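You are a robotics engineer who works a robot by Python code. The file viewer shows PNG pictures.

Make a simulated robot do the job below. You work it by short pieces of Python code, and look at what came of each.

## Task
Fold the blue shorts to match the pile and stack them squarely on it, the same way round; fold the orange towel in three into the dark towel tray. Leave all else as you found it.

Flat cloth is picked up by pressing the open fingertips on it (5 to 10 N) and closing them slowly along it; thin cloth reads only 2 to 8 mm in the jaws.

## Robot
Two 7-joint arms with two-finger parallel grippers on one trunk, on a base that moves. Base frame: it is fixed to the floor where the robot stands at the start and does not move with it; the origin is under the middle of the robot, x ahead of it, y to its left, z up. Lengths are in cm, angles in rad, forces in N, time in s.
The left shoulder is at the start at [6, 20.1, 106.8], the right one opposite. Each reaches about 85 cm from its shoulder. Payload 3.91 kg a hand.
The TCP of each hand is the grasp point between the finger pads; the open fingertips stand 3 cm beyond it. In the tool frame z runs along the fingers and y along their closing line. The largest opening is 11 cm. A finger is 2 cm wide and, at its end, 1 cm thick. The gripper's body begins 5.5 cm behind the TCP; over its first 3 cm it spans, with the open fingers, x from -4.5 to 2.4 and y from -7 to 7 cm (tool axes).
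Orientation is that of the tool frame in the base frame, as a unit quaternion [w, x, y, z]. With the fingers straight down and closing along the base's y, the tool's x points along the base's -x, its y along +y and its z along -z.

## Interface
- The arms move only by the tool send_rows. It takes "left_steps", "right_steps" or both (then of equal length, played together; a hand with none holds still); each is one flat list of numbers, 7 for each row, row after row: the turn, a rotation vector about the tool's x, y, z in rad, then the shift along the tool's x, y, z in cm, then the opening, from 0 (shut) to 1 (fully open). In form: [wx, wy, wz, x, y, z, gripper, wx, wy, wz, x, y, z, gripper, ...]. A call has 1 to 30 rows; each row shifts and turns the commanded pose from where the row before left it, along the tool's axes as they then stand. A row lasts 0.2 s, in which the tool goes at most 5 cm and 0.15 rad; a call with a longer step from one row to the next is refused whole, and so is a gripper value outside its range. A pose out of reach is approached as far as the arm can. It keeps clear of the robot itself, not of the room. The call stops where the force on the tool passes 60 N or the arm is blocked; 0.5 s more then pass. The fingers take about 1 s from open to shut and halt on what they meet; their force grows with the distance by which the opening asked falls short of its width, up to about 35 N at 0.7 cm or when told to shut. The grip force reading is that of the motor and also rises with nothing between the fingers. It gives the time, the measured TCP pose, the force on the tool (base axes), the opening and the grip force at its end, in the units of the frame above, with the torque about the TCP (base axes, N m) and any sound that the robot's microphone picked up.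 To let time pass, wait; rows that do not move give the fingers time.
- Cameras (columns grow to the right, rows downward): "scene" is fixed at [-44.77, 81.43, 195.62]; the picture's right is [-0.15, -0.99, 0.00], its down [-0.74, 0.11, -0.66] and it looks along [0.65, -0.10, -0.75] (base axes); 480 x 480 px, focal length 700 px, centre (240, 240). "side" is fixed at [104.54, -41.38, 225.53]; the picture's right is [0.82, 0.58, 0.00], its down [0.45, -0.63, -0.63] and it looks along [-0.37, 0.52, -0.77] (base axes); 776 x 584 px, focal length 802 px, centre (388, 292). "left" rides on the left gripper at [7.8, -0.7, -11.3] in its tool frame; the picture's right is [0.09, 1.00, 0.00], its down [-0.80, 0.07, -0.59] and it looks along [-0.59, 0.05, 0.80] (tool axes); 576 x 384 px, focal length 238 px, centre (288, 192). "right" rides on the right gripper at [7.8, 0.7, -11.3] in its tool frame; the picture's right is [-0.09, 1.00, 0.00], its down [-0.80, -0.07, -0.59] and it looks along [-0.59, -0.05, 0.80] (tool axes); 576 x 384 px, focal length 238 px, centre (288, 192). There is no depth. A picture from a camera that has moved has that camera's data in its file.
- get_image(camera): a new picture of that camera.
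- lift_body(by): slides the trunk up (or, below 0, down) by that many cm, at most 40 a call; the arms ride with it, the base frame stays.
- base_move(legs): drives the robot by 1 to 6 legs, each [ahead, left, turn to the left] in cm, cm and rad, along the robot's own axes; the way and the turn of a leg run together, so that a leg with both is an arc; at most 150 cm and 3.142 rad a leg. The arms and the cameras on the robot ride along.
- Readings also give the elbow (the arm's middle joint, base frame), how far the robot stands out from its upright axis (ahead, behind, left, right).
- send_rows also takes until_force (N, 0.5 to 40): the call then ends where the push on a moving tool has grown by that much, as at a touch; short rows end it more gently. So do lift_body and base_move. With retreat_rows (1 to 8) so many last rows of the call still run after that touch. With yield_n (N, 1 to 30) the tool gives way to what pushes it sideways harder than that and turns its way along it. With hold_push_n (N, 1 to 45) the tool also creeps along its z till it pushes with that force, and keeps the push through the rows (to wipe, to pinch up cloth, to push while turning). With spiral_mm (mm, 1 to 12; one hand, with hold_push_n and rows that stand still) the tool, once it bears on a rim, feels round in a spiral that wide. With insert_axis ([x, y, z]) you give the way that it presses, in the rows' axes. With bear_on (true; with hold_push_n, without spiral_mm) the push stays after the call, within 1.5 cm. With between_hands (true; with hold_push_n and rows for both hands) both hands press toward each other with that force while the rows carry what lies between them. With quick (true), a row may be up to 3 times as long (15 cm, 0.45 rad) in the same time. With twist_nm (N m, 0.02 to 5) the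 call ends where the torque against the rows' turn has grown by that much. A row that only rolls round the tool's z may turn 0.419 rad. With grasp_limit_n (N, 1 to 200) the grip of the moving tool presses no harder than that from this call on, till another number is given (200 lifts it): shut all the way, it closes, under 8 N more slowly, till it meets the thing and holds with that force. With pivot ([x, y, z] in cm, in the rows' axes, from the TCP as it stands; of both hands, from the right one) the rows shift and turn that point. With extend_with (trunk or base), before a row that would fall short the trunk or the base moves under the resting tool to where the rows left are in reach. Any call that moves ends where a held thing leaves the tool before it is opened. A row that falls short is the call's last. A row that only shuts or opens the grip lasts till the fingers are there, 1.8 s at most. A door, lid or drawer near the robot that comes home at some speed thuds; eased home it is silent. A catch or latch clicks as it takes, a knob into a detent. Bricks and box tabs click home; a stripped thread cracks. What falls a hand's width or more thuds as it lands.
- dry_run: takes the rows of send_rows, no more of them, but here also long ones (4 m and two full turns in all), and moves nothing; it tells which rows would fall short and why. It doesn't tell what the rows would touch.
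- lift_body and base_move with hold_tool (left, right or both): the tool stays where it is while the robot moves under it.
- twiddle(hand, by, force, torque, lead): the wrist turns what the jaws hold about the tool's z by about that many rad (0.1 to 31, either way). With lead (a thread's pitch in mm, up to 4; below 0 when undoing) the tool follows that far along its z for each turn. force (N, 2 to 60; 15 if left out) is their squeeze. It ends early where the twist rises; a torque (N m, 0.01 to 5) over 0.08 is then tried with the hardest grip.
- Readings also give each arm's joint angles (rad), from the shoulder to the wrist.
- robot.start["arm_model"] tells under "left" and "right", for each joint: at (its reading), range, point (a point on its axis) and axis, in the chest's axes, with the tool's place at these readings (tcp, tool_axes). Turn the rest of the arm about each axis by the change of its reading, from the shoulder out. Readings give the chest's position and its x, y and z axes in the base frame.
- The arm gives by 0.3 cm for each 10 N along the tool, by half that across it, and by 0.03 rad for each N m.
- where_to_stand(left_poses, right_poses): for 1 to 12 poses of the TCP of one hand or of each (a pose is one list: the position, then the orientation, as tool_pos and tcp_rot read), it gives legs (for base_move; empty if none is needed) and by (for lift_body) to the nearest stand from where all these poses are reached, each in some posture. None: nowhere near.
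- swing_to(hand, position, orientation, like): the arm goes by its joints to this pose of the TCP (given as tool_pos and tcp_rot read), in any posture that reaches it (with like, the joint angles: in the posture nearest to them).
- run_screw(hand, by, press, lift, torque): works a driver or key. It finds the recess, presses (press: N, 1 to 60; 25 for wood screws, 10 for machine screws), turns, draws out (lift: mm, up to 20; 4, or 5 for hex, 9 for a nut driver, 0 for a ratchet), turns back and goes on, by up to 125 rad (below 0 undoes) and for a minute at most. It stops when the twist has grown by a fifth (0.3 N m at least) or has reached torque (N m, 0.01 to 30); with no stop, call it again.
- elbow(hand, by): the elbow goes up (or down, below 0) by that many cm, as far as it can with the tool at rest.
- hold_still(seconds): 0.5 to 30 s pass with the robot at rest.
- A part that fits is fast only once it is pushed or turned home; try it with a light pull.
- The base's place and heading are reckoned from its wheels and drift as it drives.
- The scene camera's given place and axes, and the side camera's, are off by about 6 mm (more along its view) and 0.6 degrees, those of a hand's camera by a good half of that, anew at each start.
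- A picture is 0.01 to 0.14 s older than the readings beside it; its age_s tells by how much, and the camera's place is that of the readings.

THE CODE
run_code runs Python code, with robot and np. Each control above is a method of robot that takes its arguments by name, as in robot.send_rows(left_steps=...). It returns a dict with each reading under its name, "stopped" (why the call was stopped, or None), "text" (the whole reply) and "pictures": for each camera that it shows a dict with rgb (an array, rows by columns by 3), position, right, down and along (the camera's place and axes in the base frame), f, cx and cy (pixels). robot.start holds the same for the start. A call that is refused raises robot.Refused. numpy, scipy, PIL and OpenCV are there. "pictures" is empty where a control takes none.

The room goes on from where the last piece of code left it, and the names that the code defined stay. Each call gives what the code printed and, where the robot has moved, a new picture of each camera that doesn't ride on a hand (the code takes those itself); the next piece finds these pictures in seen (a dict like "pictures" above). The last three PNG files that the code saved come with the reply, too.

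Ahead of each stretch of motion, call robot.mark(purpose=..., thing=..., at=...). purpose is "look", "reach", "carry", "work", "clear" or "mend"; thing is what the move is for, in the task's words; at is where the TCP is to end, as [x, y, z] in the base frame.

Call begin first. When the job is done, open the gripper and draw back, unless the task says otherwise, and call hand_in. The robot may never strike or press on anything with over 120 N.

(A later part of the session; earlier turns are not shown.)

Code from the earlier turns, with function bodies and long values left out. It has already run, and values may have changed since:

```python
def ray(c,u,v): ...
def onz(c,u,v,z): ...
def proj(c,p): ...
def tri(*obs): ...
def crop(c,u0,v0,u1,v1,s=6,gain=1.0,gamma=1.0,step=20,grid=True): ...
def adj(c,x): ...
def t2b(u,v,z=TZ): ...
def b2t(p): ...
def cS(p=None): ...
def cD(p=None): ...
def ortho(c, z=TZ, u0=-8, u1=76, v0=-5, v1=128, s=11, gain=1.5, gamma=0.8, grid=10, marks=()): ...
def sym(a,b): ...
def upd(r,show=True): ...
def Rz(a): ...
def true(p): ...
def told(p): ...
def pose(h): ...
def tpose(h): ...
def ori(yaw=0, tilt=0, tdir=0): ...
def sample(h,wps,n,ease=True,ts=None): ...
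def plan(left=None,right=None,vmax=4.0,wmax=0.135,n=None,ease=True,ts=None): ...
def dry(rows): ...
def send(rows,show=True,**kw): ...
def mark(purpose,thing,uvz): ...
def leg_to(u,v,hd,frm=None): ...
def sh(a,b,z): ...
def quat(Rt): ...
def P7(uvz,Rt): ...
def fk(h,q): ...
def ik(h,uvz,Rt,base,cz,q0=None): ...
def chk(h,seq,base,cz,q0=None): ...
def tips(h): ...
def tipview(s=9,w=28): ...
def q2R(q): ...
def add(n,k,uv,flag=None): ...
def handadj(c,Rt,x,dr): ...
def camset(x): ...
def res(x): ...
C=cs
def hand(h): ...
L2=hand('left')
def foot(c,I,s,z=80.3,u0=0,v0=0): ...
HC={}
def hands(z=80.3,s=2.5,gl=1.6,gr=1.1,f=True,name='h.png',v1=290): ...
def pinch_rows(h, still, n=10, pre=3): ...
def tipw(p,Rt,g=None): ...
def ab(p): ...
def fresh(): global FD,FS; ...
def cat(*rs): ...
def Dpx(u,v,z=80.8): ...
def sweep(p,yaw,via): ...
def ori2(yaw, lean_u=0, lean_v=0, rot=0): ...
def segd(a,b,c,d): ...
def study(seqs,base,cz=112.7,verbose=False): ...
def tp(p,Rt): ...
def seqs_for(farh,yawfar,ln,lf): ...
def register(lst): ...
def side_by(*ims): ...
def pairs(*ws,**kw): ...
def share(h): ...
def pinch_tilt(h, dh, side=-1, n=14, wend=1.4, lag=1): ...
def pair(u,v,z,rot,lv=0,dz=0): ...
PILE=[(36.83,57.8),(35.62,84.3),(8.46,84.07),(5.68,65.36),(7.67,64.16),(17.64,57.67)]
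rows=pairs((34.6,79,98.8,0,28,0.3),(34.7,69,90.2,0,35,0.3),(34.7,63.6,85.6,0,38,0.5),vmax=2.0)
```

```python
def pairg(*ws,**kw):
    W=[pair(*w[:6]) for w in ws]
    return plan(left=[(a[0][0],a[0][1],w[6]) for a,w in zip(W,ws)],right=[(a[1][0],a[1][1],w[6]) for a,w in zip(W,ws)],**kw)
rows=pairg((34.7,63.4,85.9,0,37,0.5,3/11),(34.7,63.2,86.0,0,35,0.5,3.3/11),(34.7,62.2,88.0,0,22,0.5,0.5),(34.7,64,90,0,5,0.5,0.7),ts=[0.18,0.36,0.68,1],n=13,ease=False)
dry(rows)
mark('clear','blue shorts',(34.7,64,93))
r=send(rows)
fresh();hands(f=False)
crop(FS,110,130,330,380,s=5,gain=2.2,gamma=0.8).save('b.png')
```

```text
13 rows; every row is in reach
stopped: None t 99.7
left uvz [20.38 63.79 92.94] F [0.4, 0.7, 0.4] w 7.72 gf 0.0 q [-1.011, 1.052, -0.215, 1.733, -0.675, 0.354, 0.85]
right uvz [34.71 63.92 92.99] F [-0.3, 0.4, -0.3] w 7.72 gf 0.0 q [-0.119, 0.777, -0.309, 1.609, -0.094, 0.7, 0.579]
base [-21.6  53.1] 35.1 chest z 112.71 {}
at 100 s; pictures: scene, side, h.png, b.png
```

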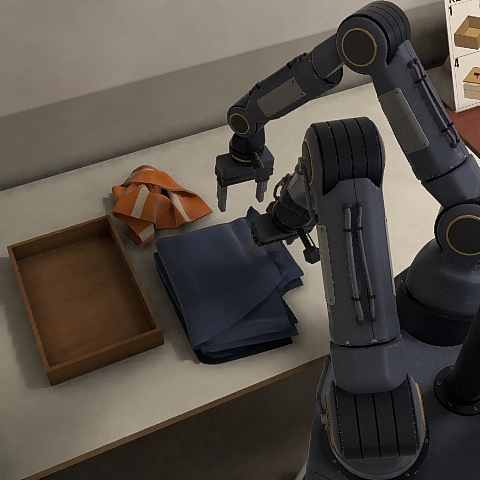

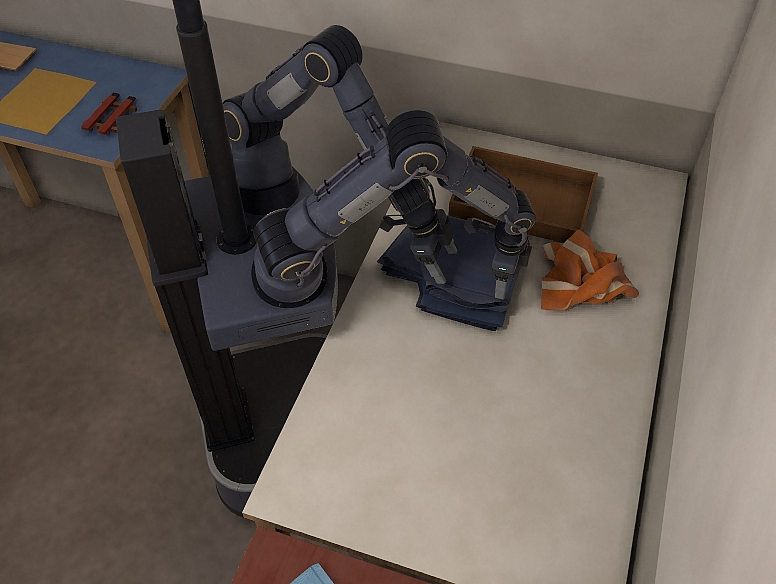

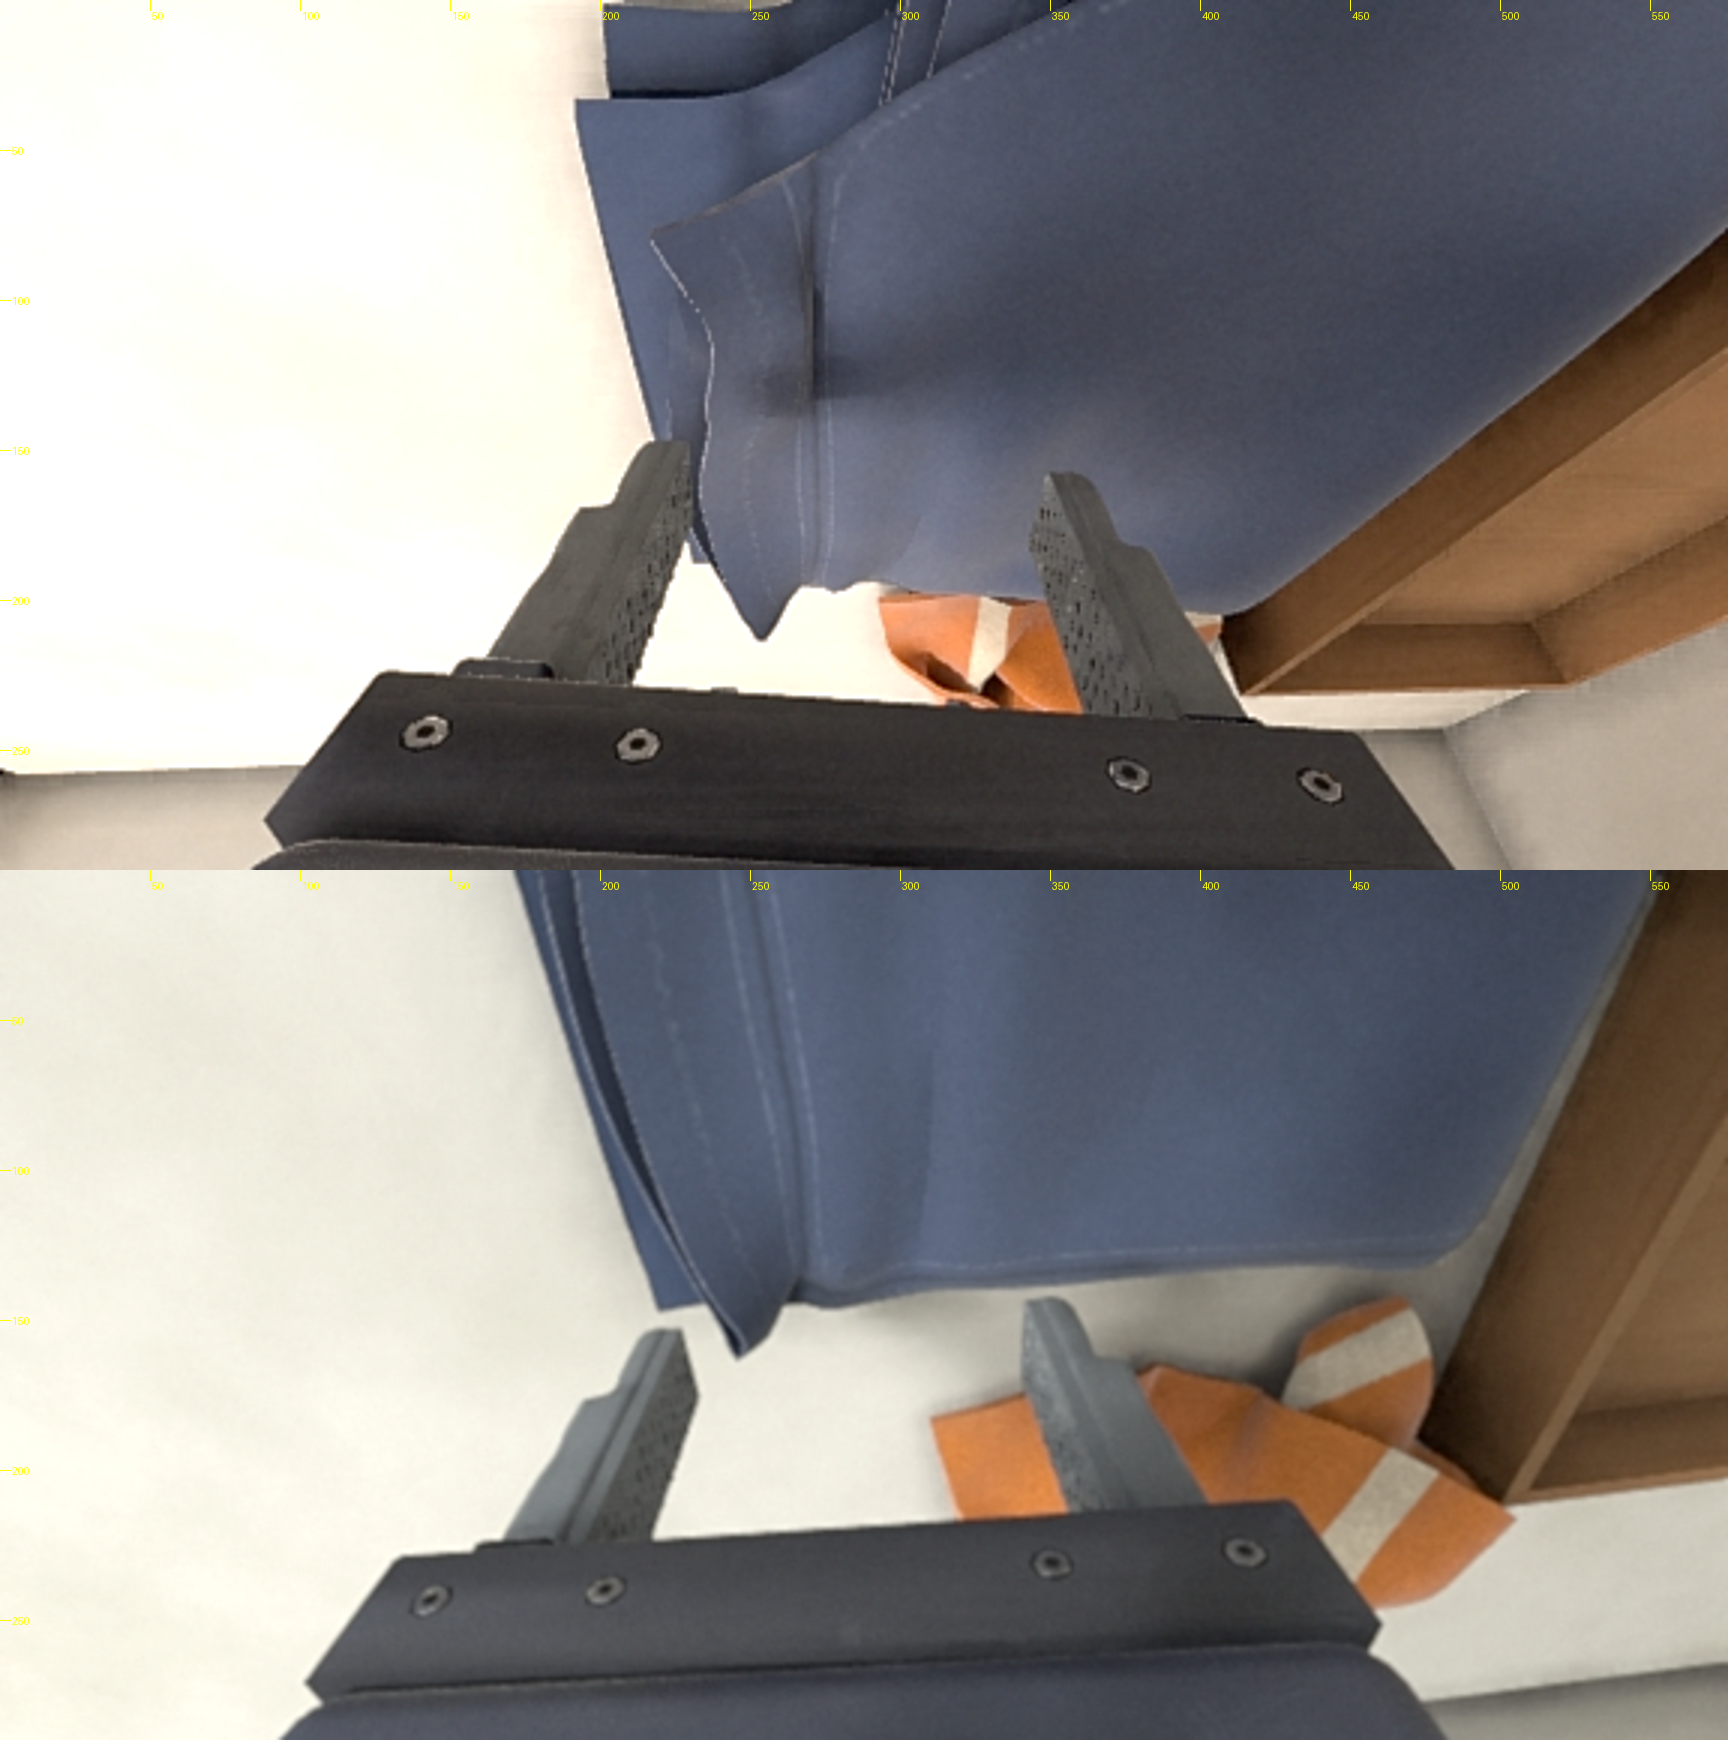

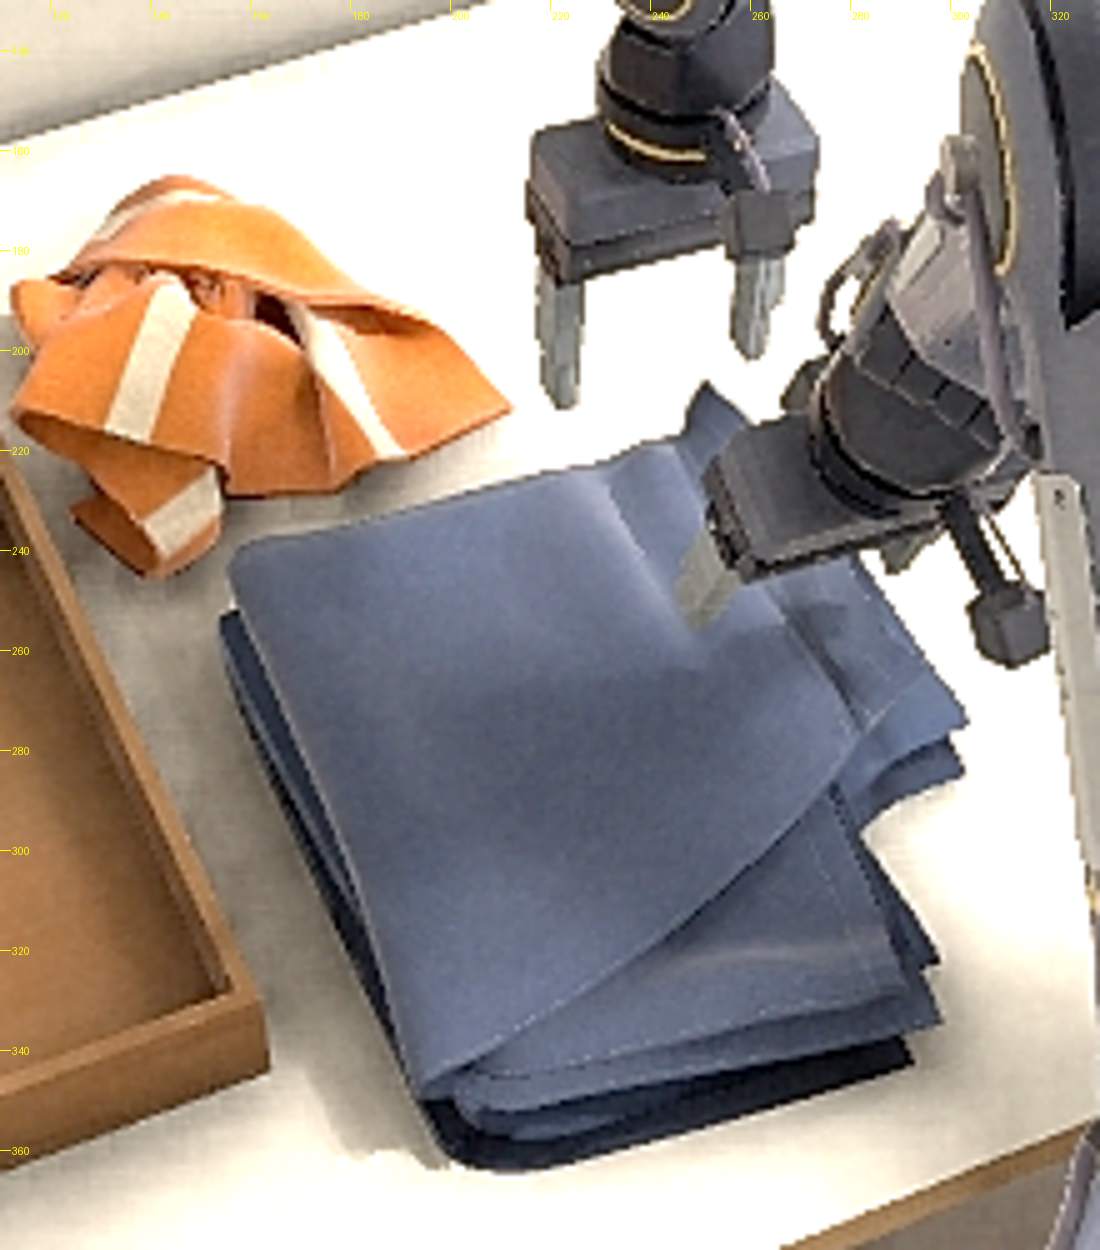

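```python
def T(*o):
    t=tri(*o); return b2t(t[0]).round(1),[tuple(x) for x in t[1]]
Lc,Rc=HC['left'],HC['right']
print('far waist',T((Lc,763/3,640/3),(Rc,738/3,489/3),(FS,110+706/5,130+380/5)))
print('near waist',T((Lc,651/3,238/3),(FS,110+922/5,130+675/5)))
print('near band',T((Lc,816/3,157/3),(FS,110+862/5,130+735/5)))
print('far band',T((Lc,800/3,588/3),(Rc,783/3,432/3)))
print('far fold',T((Lc,1240/3,611/3),(Rc,1450/3,392/3),(FS,110+240/5,130+543/5)))
crop(FD,370,205,540,345,s=8,gain=2.4,gamma=0.8).save('a.png')
```

```text
far waist (array([36.7, 60.9, 86.4]), [(np.float64(-0.4), np.float64(-0.2)), (np.float64(1.0), np.float64(-0.5)), (np.float64(0.1), np.float64(-0.3))])
near waist (array([19.7, 59. , 84. ]), [(np.float64(-0.2), np.float64(-1.0)), (np.float64(-0.2), np.float64(-0.3))])
near band (array([17.4, 62.9, 84.6]), [(np.float64(0.1), np.float64(0.3)), (np.float64(0.0), np.float64(0.1))])
far band (array([36.2, 62.4, 84.3]), [(np.float64(-1.4), np.float64(0.2)), (np.float64(1.9), np.float64(-0.5))])
far fold (array([36.9, 82.7, 85.4]), [(np.float64(-2.0), np.float64(0.6)), (np.float64(2.1), np.float64(-1.3)), (np.float64(-0.4), np.float64(0.4))])
at 100 s; pictures: a.png
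```

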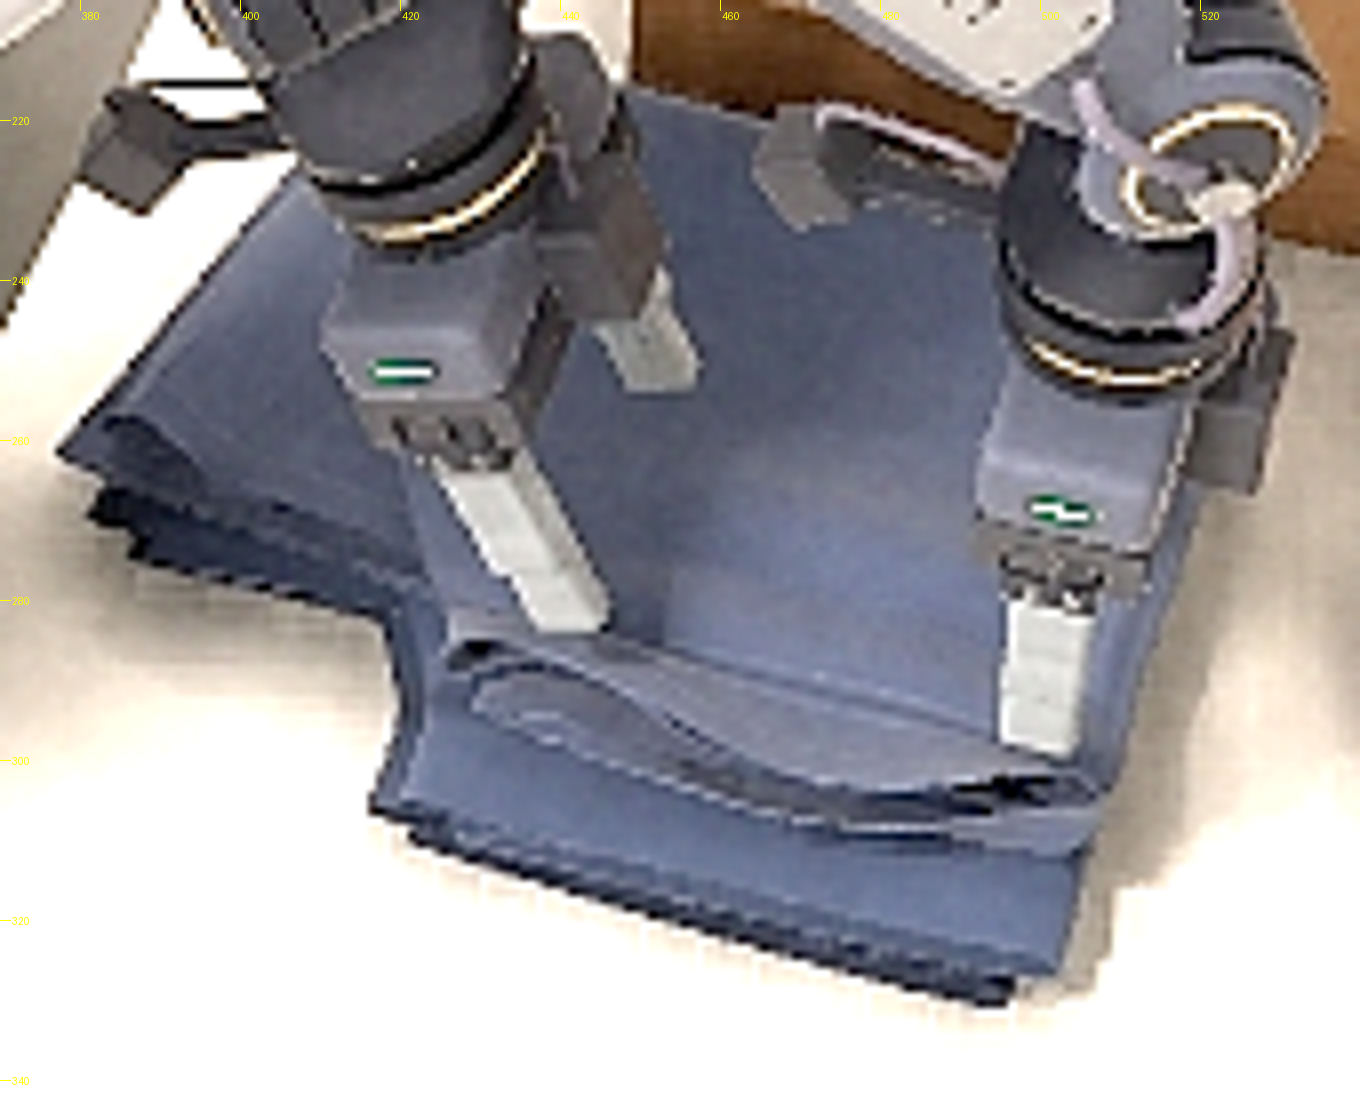

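```python
g=9.5/11;o=5.25
mark('work','blue shorts',(34.9,55,86.2))
rows=pairg((34.9,66-o,87.4,0,0,0.4,g),(34.9,65-o,85.4,0,0,0.6,g),(34.9,62-o,84.8,0,0,0.6,g),(34.9,60.4-o,84.2,0,0,0.6,g),vmax=1.2)
r=send(rows,show=False)
rows=pairg((34.9,60.1-o,82.4,0,0,0.65,g),vmax=0.4,ease=False)
r=send(rows,until_force=5)
fresh();crop(FD,370,205,540,345,s=8,gain=2.4,gamma=0.8).save('a.png');hands(f=False)
```

```text
stopped: stopped in row 3 (right hand): the force on the tool changed by as much as was asked; the commanded pose now lies on the row's line, as far along as the tool got t 103.9
left uvz [20.52 55.05 86.95] F [-0.1, 2.2, 2.7] w 9.41 gf 0.3 q [-1.121, 1.269, -0.19, 1.6, -0.592, 0.279, 0.969]
right uvz [34.91 55.15 86.84] F [-0.9, 0.2, 2.5] w 9.41 gf 0.0 q [0.031, 0.826, -0.353, 1.707, -0.147, 0.552, 0.471]
base [-21.6  53.1] 35.1 chest z 112.71 {}
at 104 s; pictures: scene, side, a.png, h.png
```

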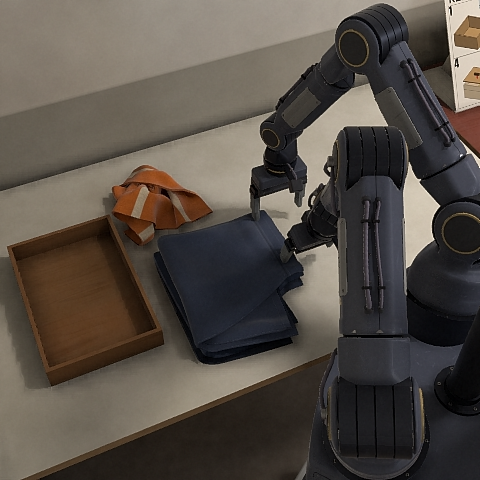

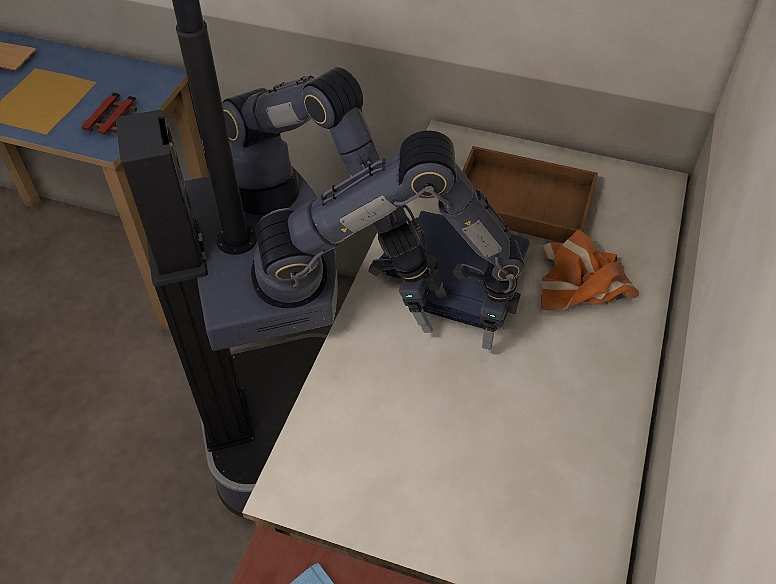

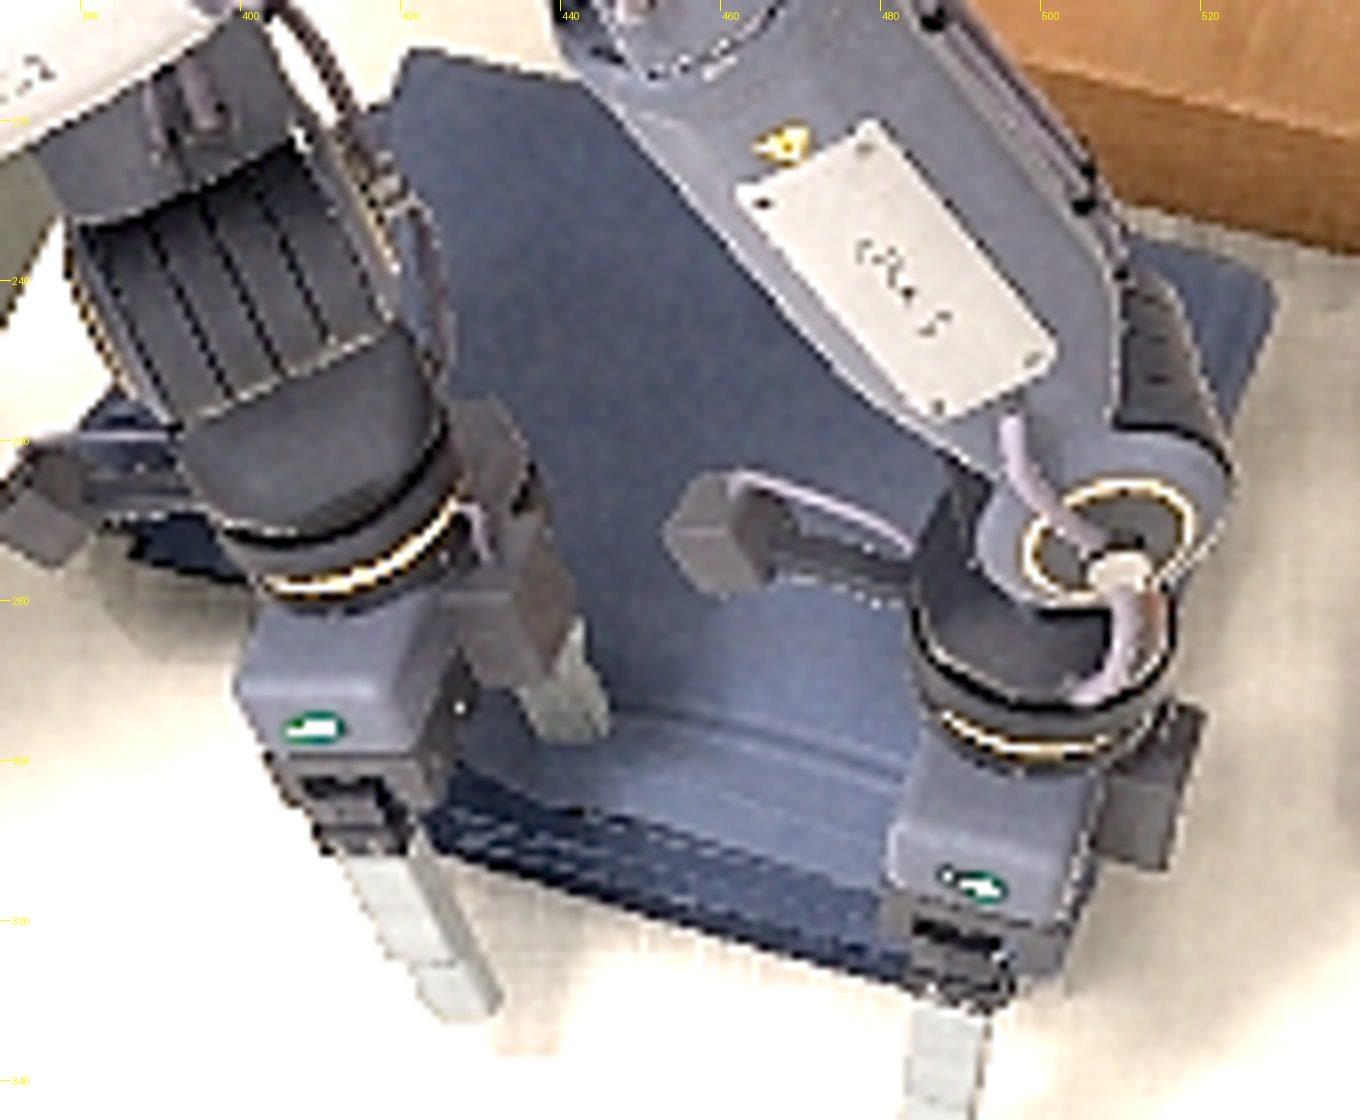

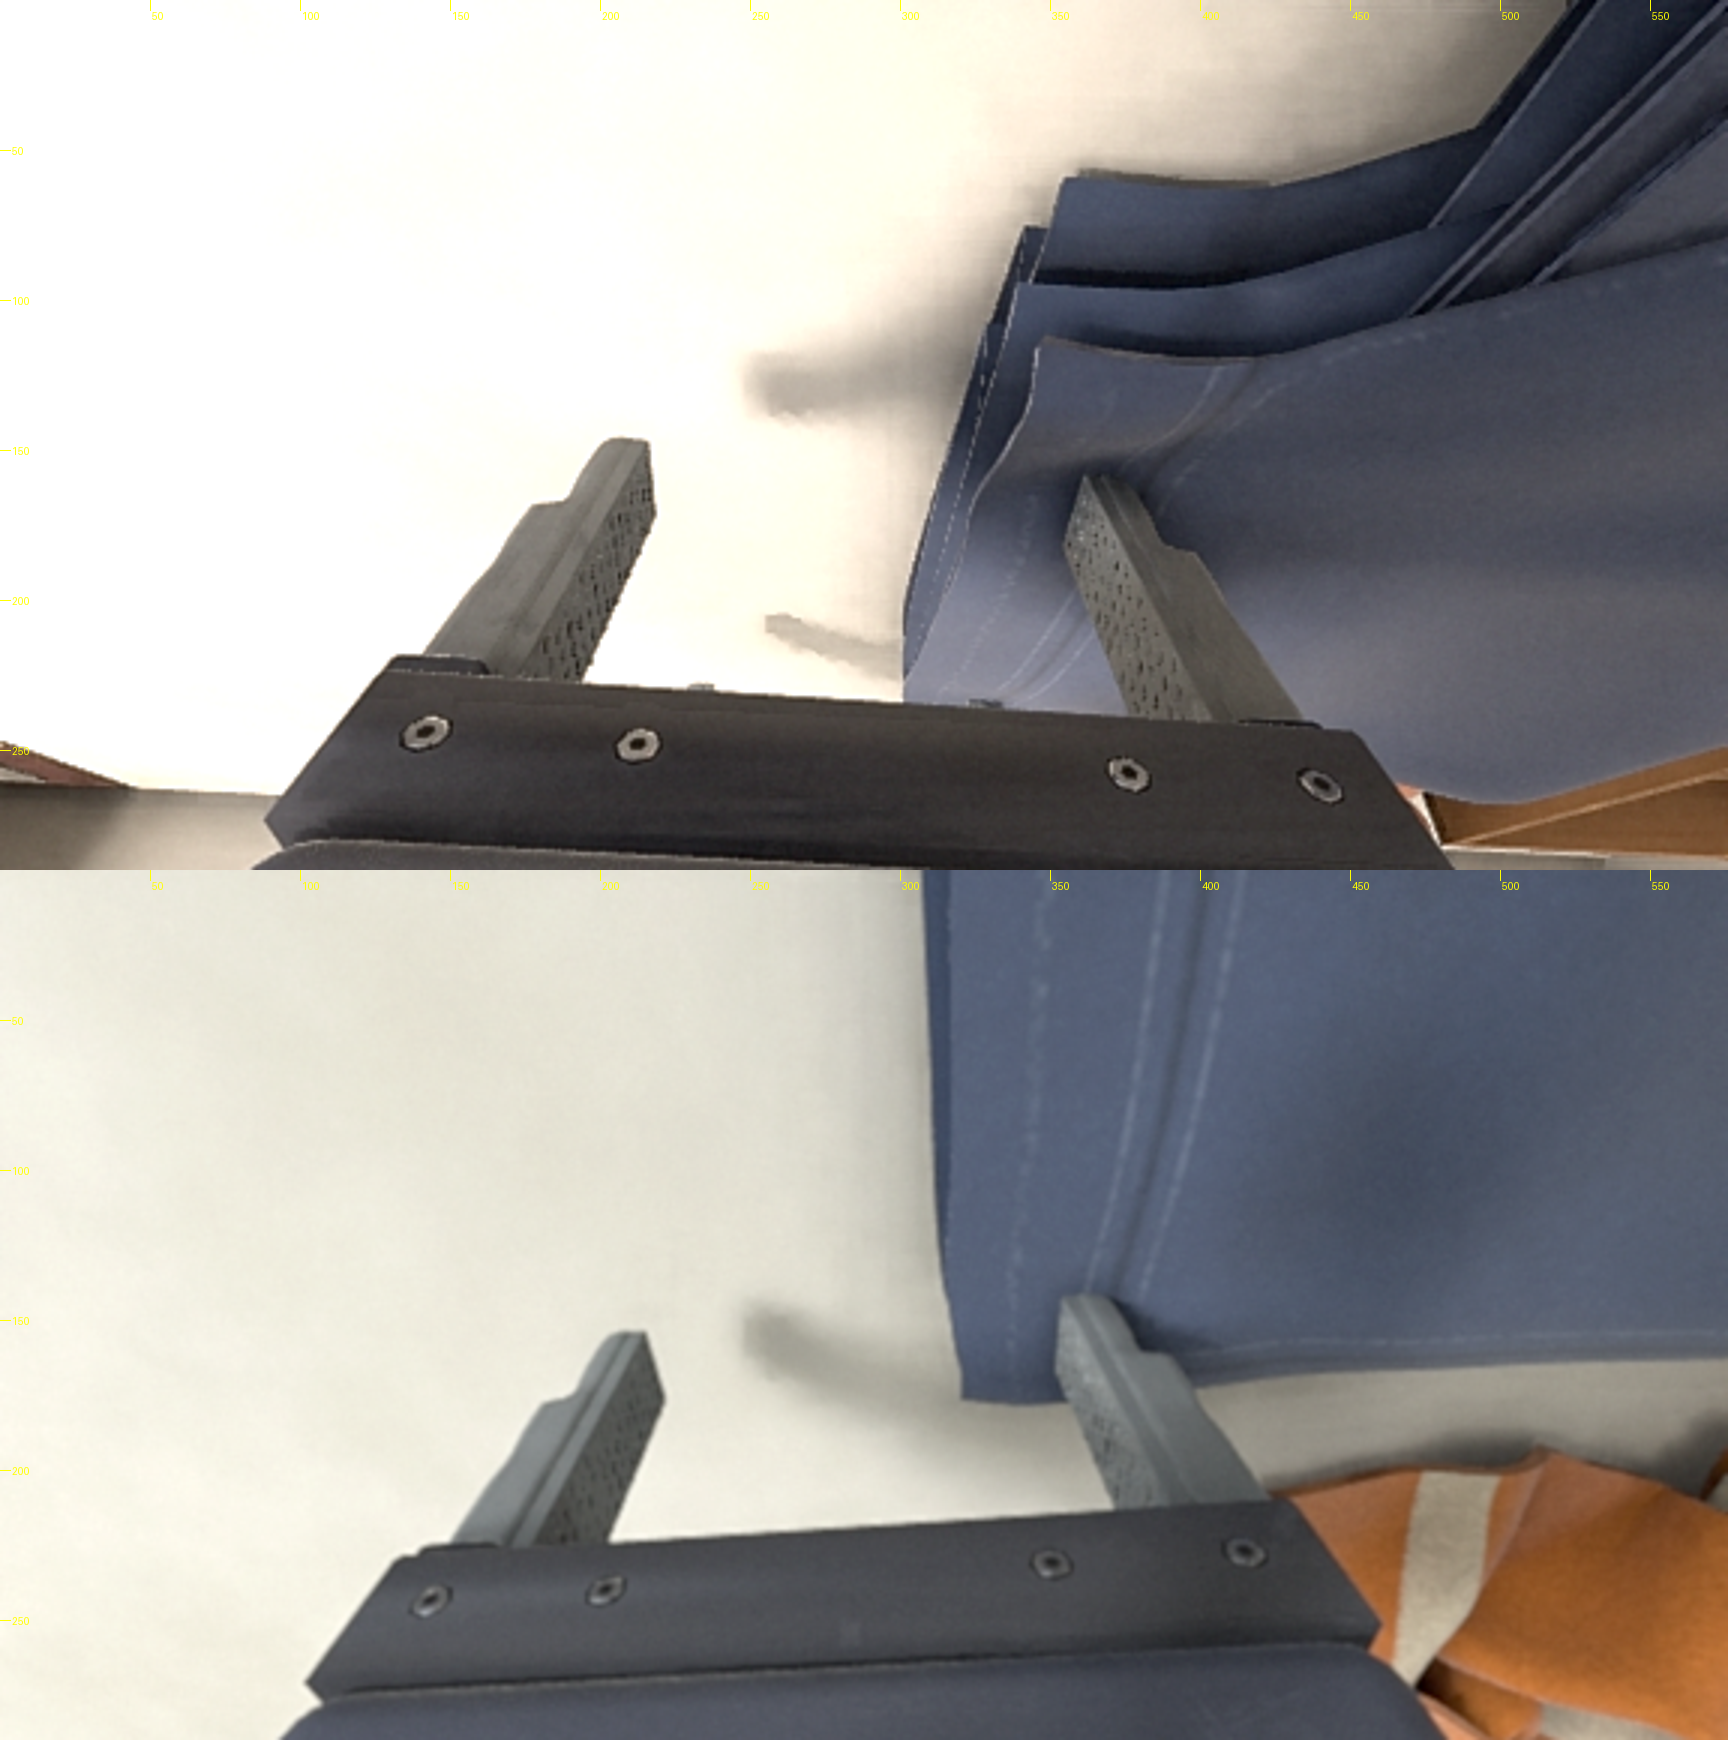

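```python
mark('clear','blue shorts',(46,68,101))
rows=plan(left=[tipw((21.5,55,89),ori2(0,20,0,0)),tipw((16,72,98),ori2(0,10,0,10)),tipw((13,88,99),ori2(0,0,0,20))],
          right=[tipw((35,55,89),ori2(0,0,0,0)),tipw((41,61,96),ori2(0,0,0,10)),tipw((47,70,98),ori2(0,0,0,25))],ts=[0.22,0.62,1])
dry(rows)
r=send(rows)
fresh();hands(f=False,gl=1.3,gr=1.1)
side_by(crop(FS,100,150,320,380,s=4,gain=2.0,gamma=0.8),crop(FD,370,195,650,345,s=4,gain=2.0,gamma=0.8)).save('a.png')
```

```text
20 rows; every row is in reach
stopped: None t 109.1
left uvz [ 12.98  88.23 101.59] F [-0.5, 0.5, -0.3] w 9.41 gf 0.0 q [-0.356, 0.682, -0.056, 1.634, -0.353, 0.965, 0.267]
right uvz [ 46.99  70.06 100.9 ] F [-0.3, 0.4, -0.4] w 9.41 gf 0.2 q [-0.044, 1.044, -0.215, 0.763, -0.175, 1.326, 0.148]
base [-21.6  53.1] 35.1 chest z 112.71 {}
at 109 s; pictures: scene, side, h.png, a.png
```

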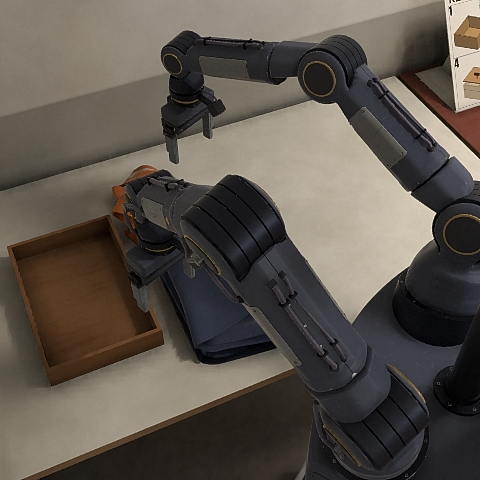

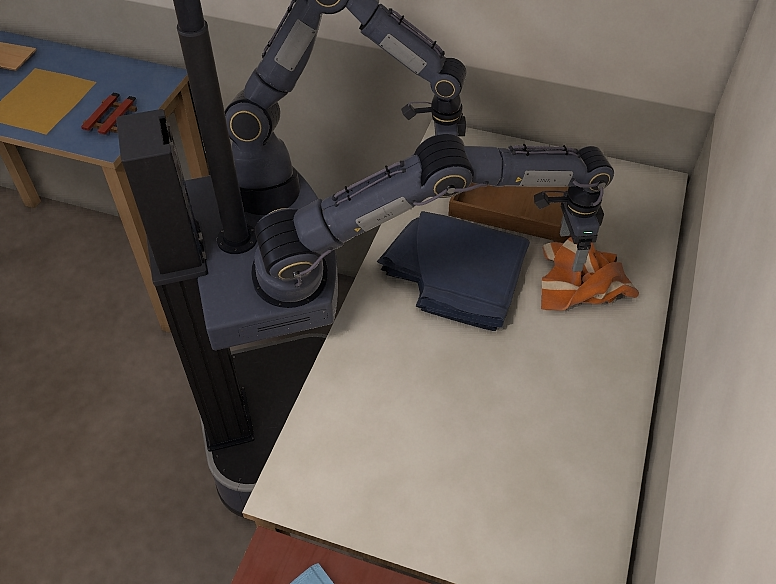

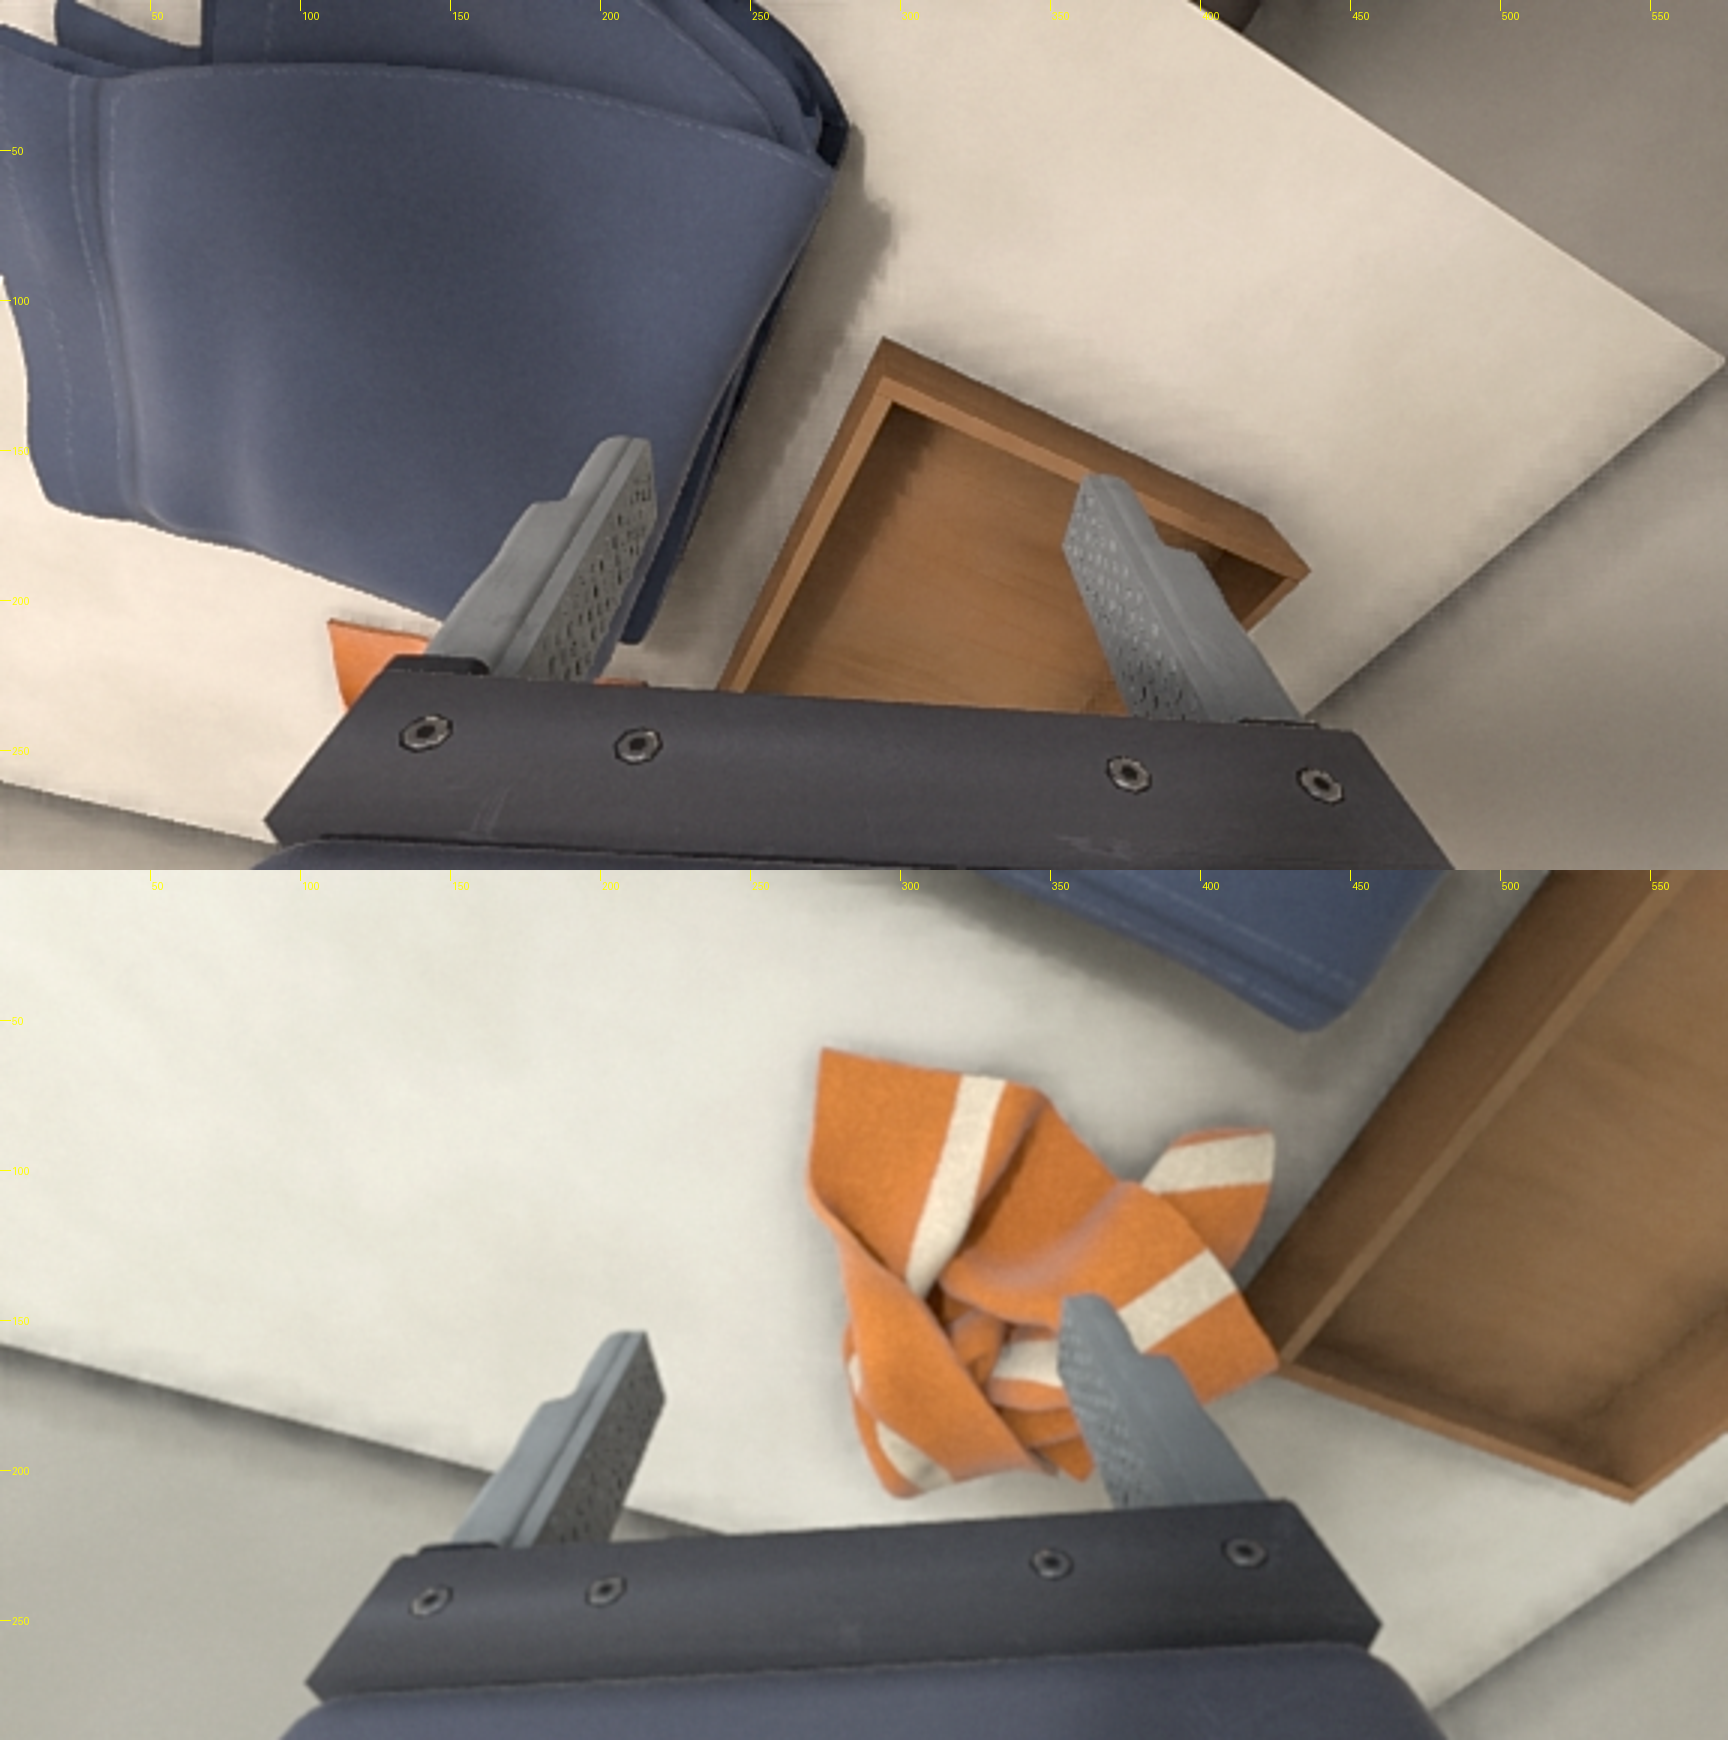

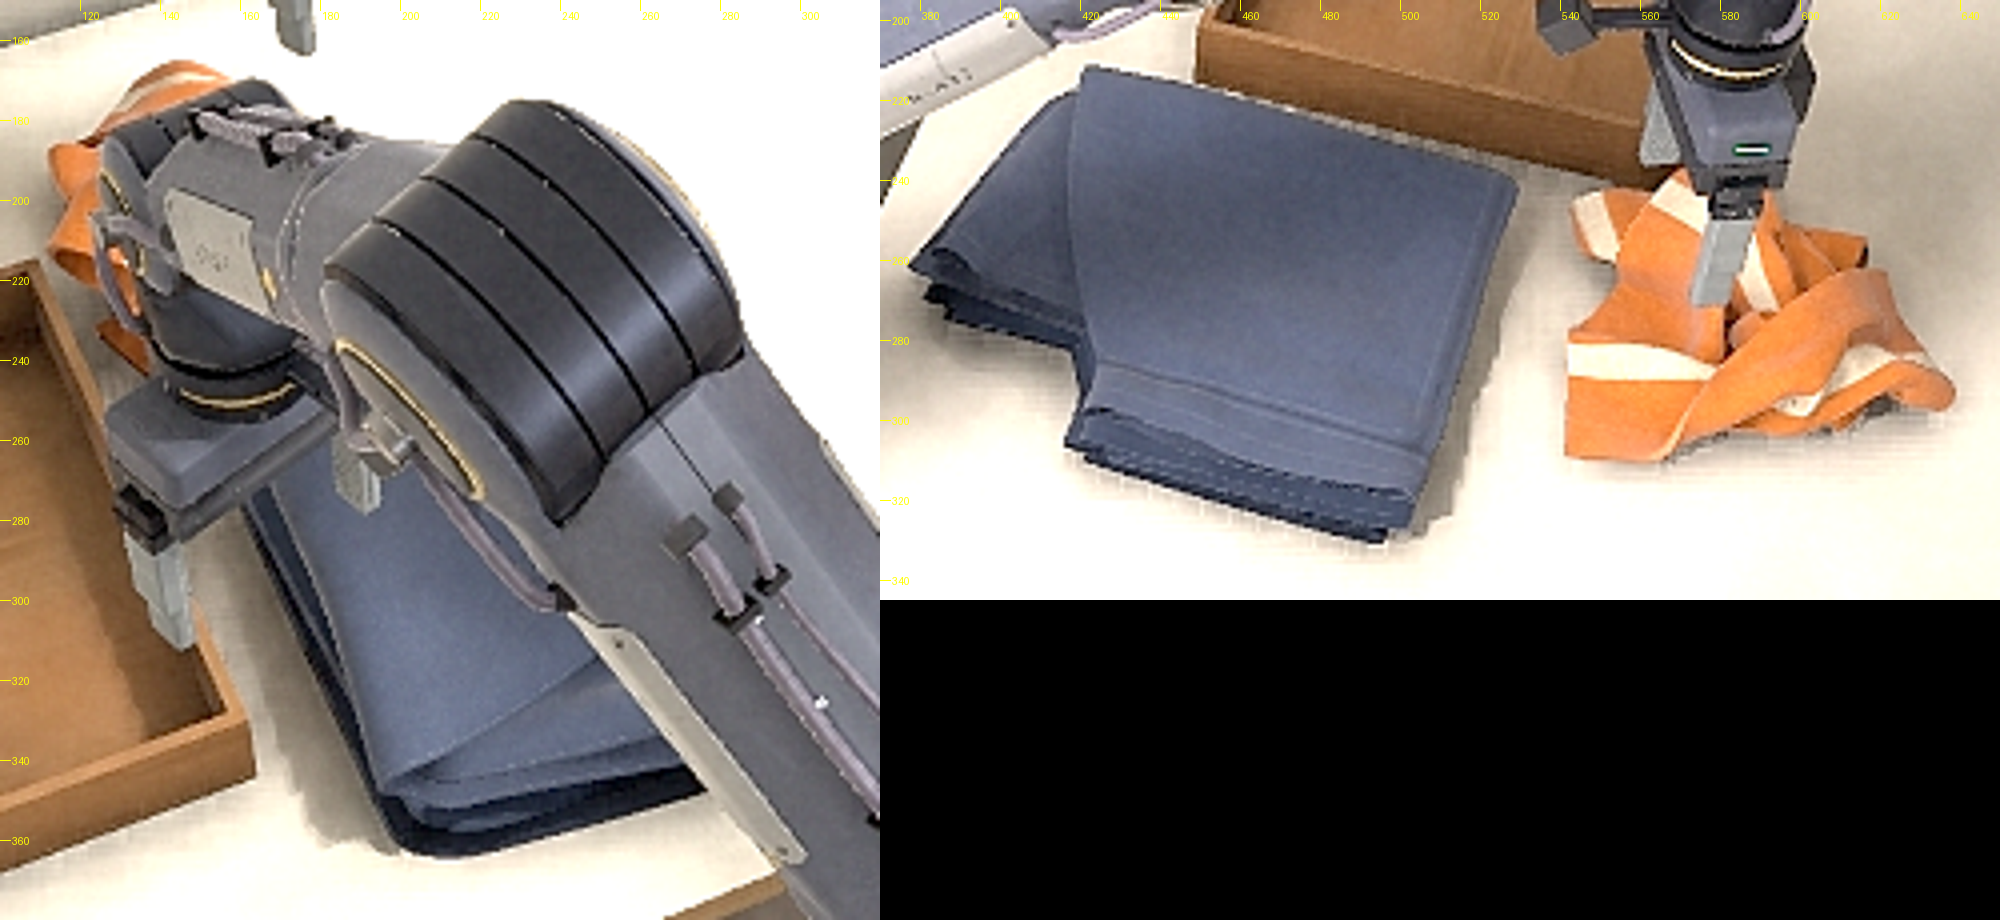

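```python
S_,D_=C['S'],C['D'];Rc=HC['right'];RT1=Rc
sp=lambda X,Y:(S_,100+(X-700)/8,155+Y/8); dp=lambda X,Y:(D_,530+X/10,220+Y/10); rp=lambda X,Y:(Rc,X/3,(Y-870)/3)
E={'A':[sp(1603,455),dp(112,888),rp(823,1048)],'s1a':[sp(1432,528),dp(118,690),rp(962,1074)],'s1b':[sp(1385,538),dp(120,608),rp(1006,1079)],
'low':[sp(1320,585),dp(122,575),rp(1035,1088)],'k':[sp(1143,590),rp(1118,1183)],'k2':[sp(1140,542),rp(1135,1183)],
's2a':[sp(1020,510),dp(325,256),rp(1212,1249)],'s2b':[sp(947,487),dp(378,197),rp(1240,1290)],'apex':[sp(797,458),dp(485,97),rp(1279,1365)],
's3a':[sp(1008,640),dp(208,230),rp(1270,1183)],'s3b':[sp(1046,698),dp(130,258),rp(1272,1133)]}
prev=None;tot=0
for k,o in E.items():
    p,e=T(*o); 
    if prev is not None: tot+=np.linalg.norm(p-prev)
    prev=p;print(k,p,round(tot,1),np.abs(e).max())
print('B',[b2t(onz(*sp(892,610),z)).round(1) for z in(80.3,81.5)])
print('far piece',T(sp(800,258),dp(868,345),rp(1088,1478)))
print('top',T(sp(870,240),dp(915,428),rp(1060,1473)))
print('edge AD',T(sp(1490,325),dp(350,895),rp(810,1195)),T(sp(1238,283),dp(500,665),rp(925,1295)))
crop(Rc,255,45,440,225,s=8,gain=1.2,gamma=0.8,step=10).save('a.png')
side_by(crop(L2,230,150,420,240,s=6,gain=1.2,gamma=0.8)).save('b.png')
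```

```text
A [44.1 67.2 80.2] 0 0.9
s1a [43.  72.8 80.6] 5.7 0.4
s1b [42.5 74.4 81.5] 7.6 0.1
low [42.4 76.2 80.5] 9.7 2.6
k [44.5 81.  80.4] 14.9 0.8
k2 [44.1 80.9 82.6] 17.2 0.6
s2a [44.9 84.1 84.7] 21.1 1.3
s2b [45.8 85.8 85.4] 23.1 1.4
apex [47.8 89.2 86.1] 27.1 1.0
s3a [42.  85.6 83. ] 34.6 0.9
s3b [40.4 85.1 82. ] 36.6 0.9
B [array([46.7, 87.6, 80.3]), array([45.6, 87.8, 81.5])]
far piece (array([57.7, 86.4, 83.7]), [(np.float64(-0.1), np.float64(0.2)), (np.float64(-0.1), np.float64(-0.3)), (np.float64(-0.7), np.float64(0.2))])
top (array([58.6, 84.6, 83. ]), [(np.float64(-2.6), np.float64(-0.2)), (np.float64(-2.6), np.float64(-0.8)), (np.float64(-4.7), np.float64(0.5))])
edge AD (array([49.5, 68.4, 80.9]), [(np.float64(0.1), np.float64(0.5)), (np.float64(1.2), np.float64(-0.7)), (np.float64(-0.9), np.float64(-1.6))]) (array([51.5, 74.7, 83. ]), [(np.float64(2.2), np.float64(1.7)), (np.float64(1.7), np.float64(-1.3)), (np.float64(0.3), np.float64(1.1))])
at 109 s; pictures: a.png, b.png
```

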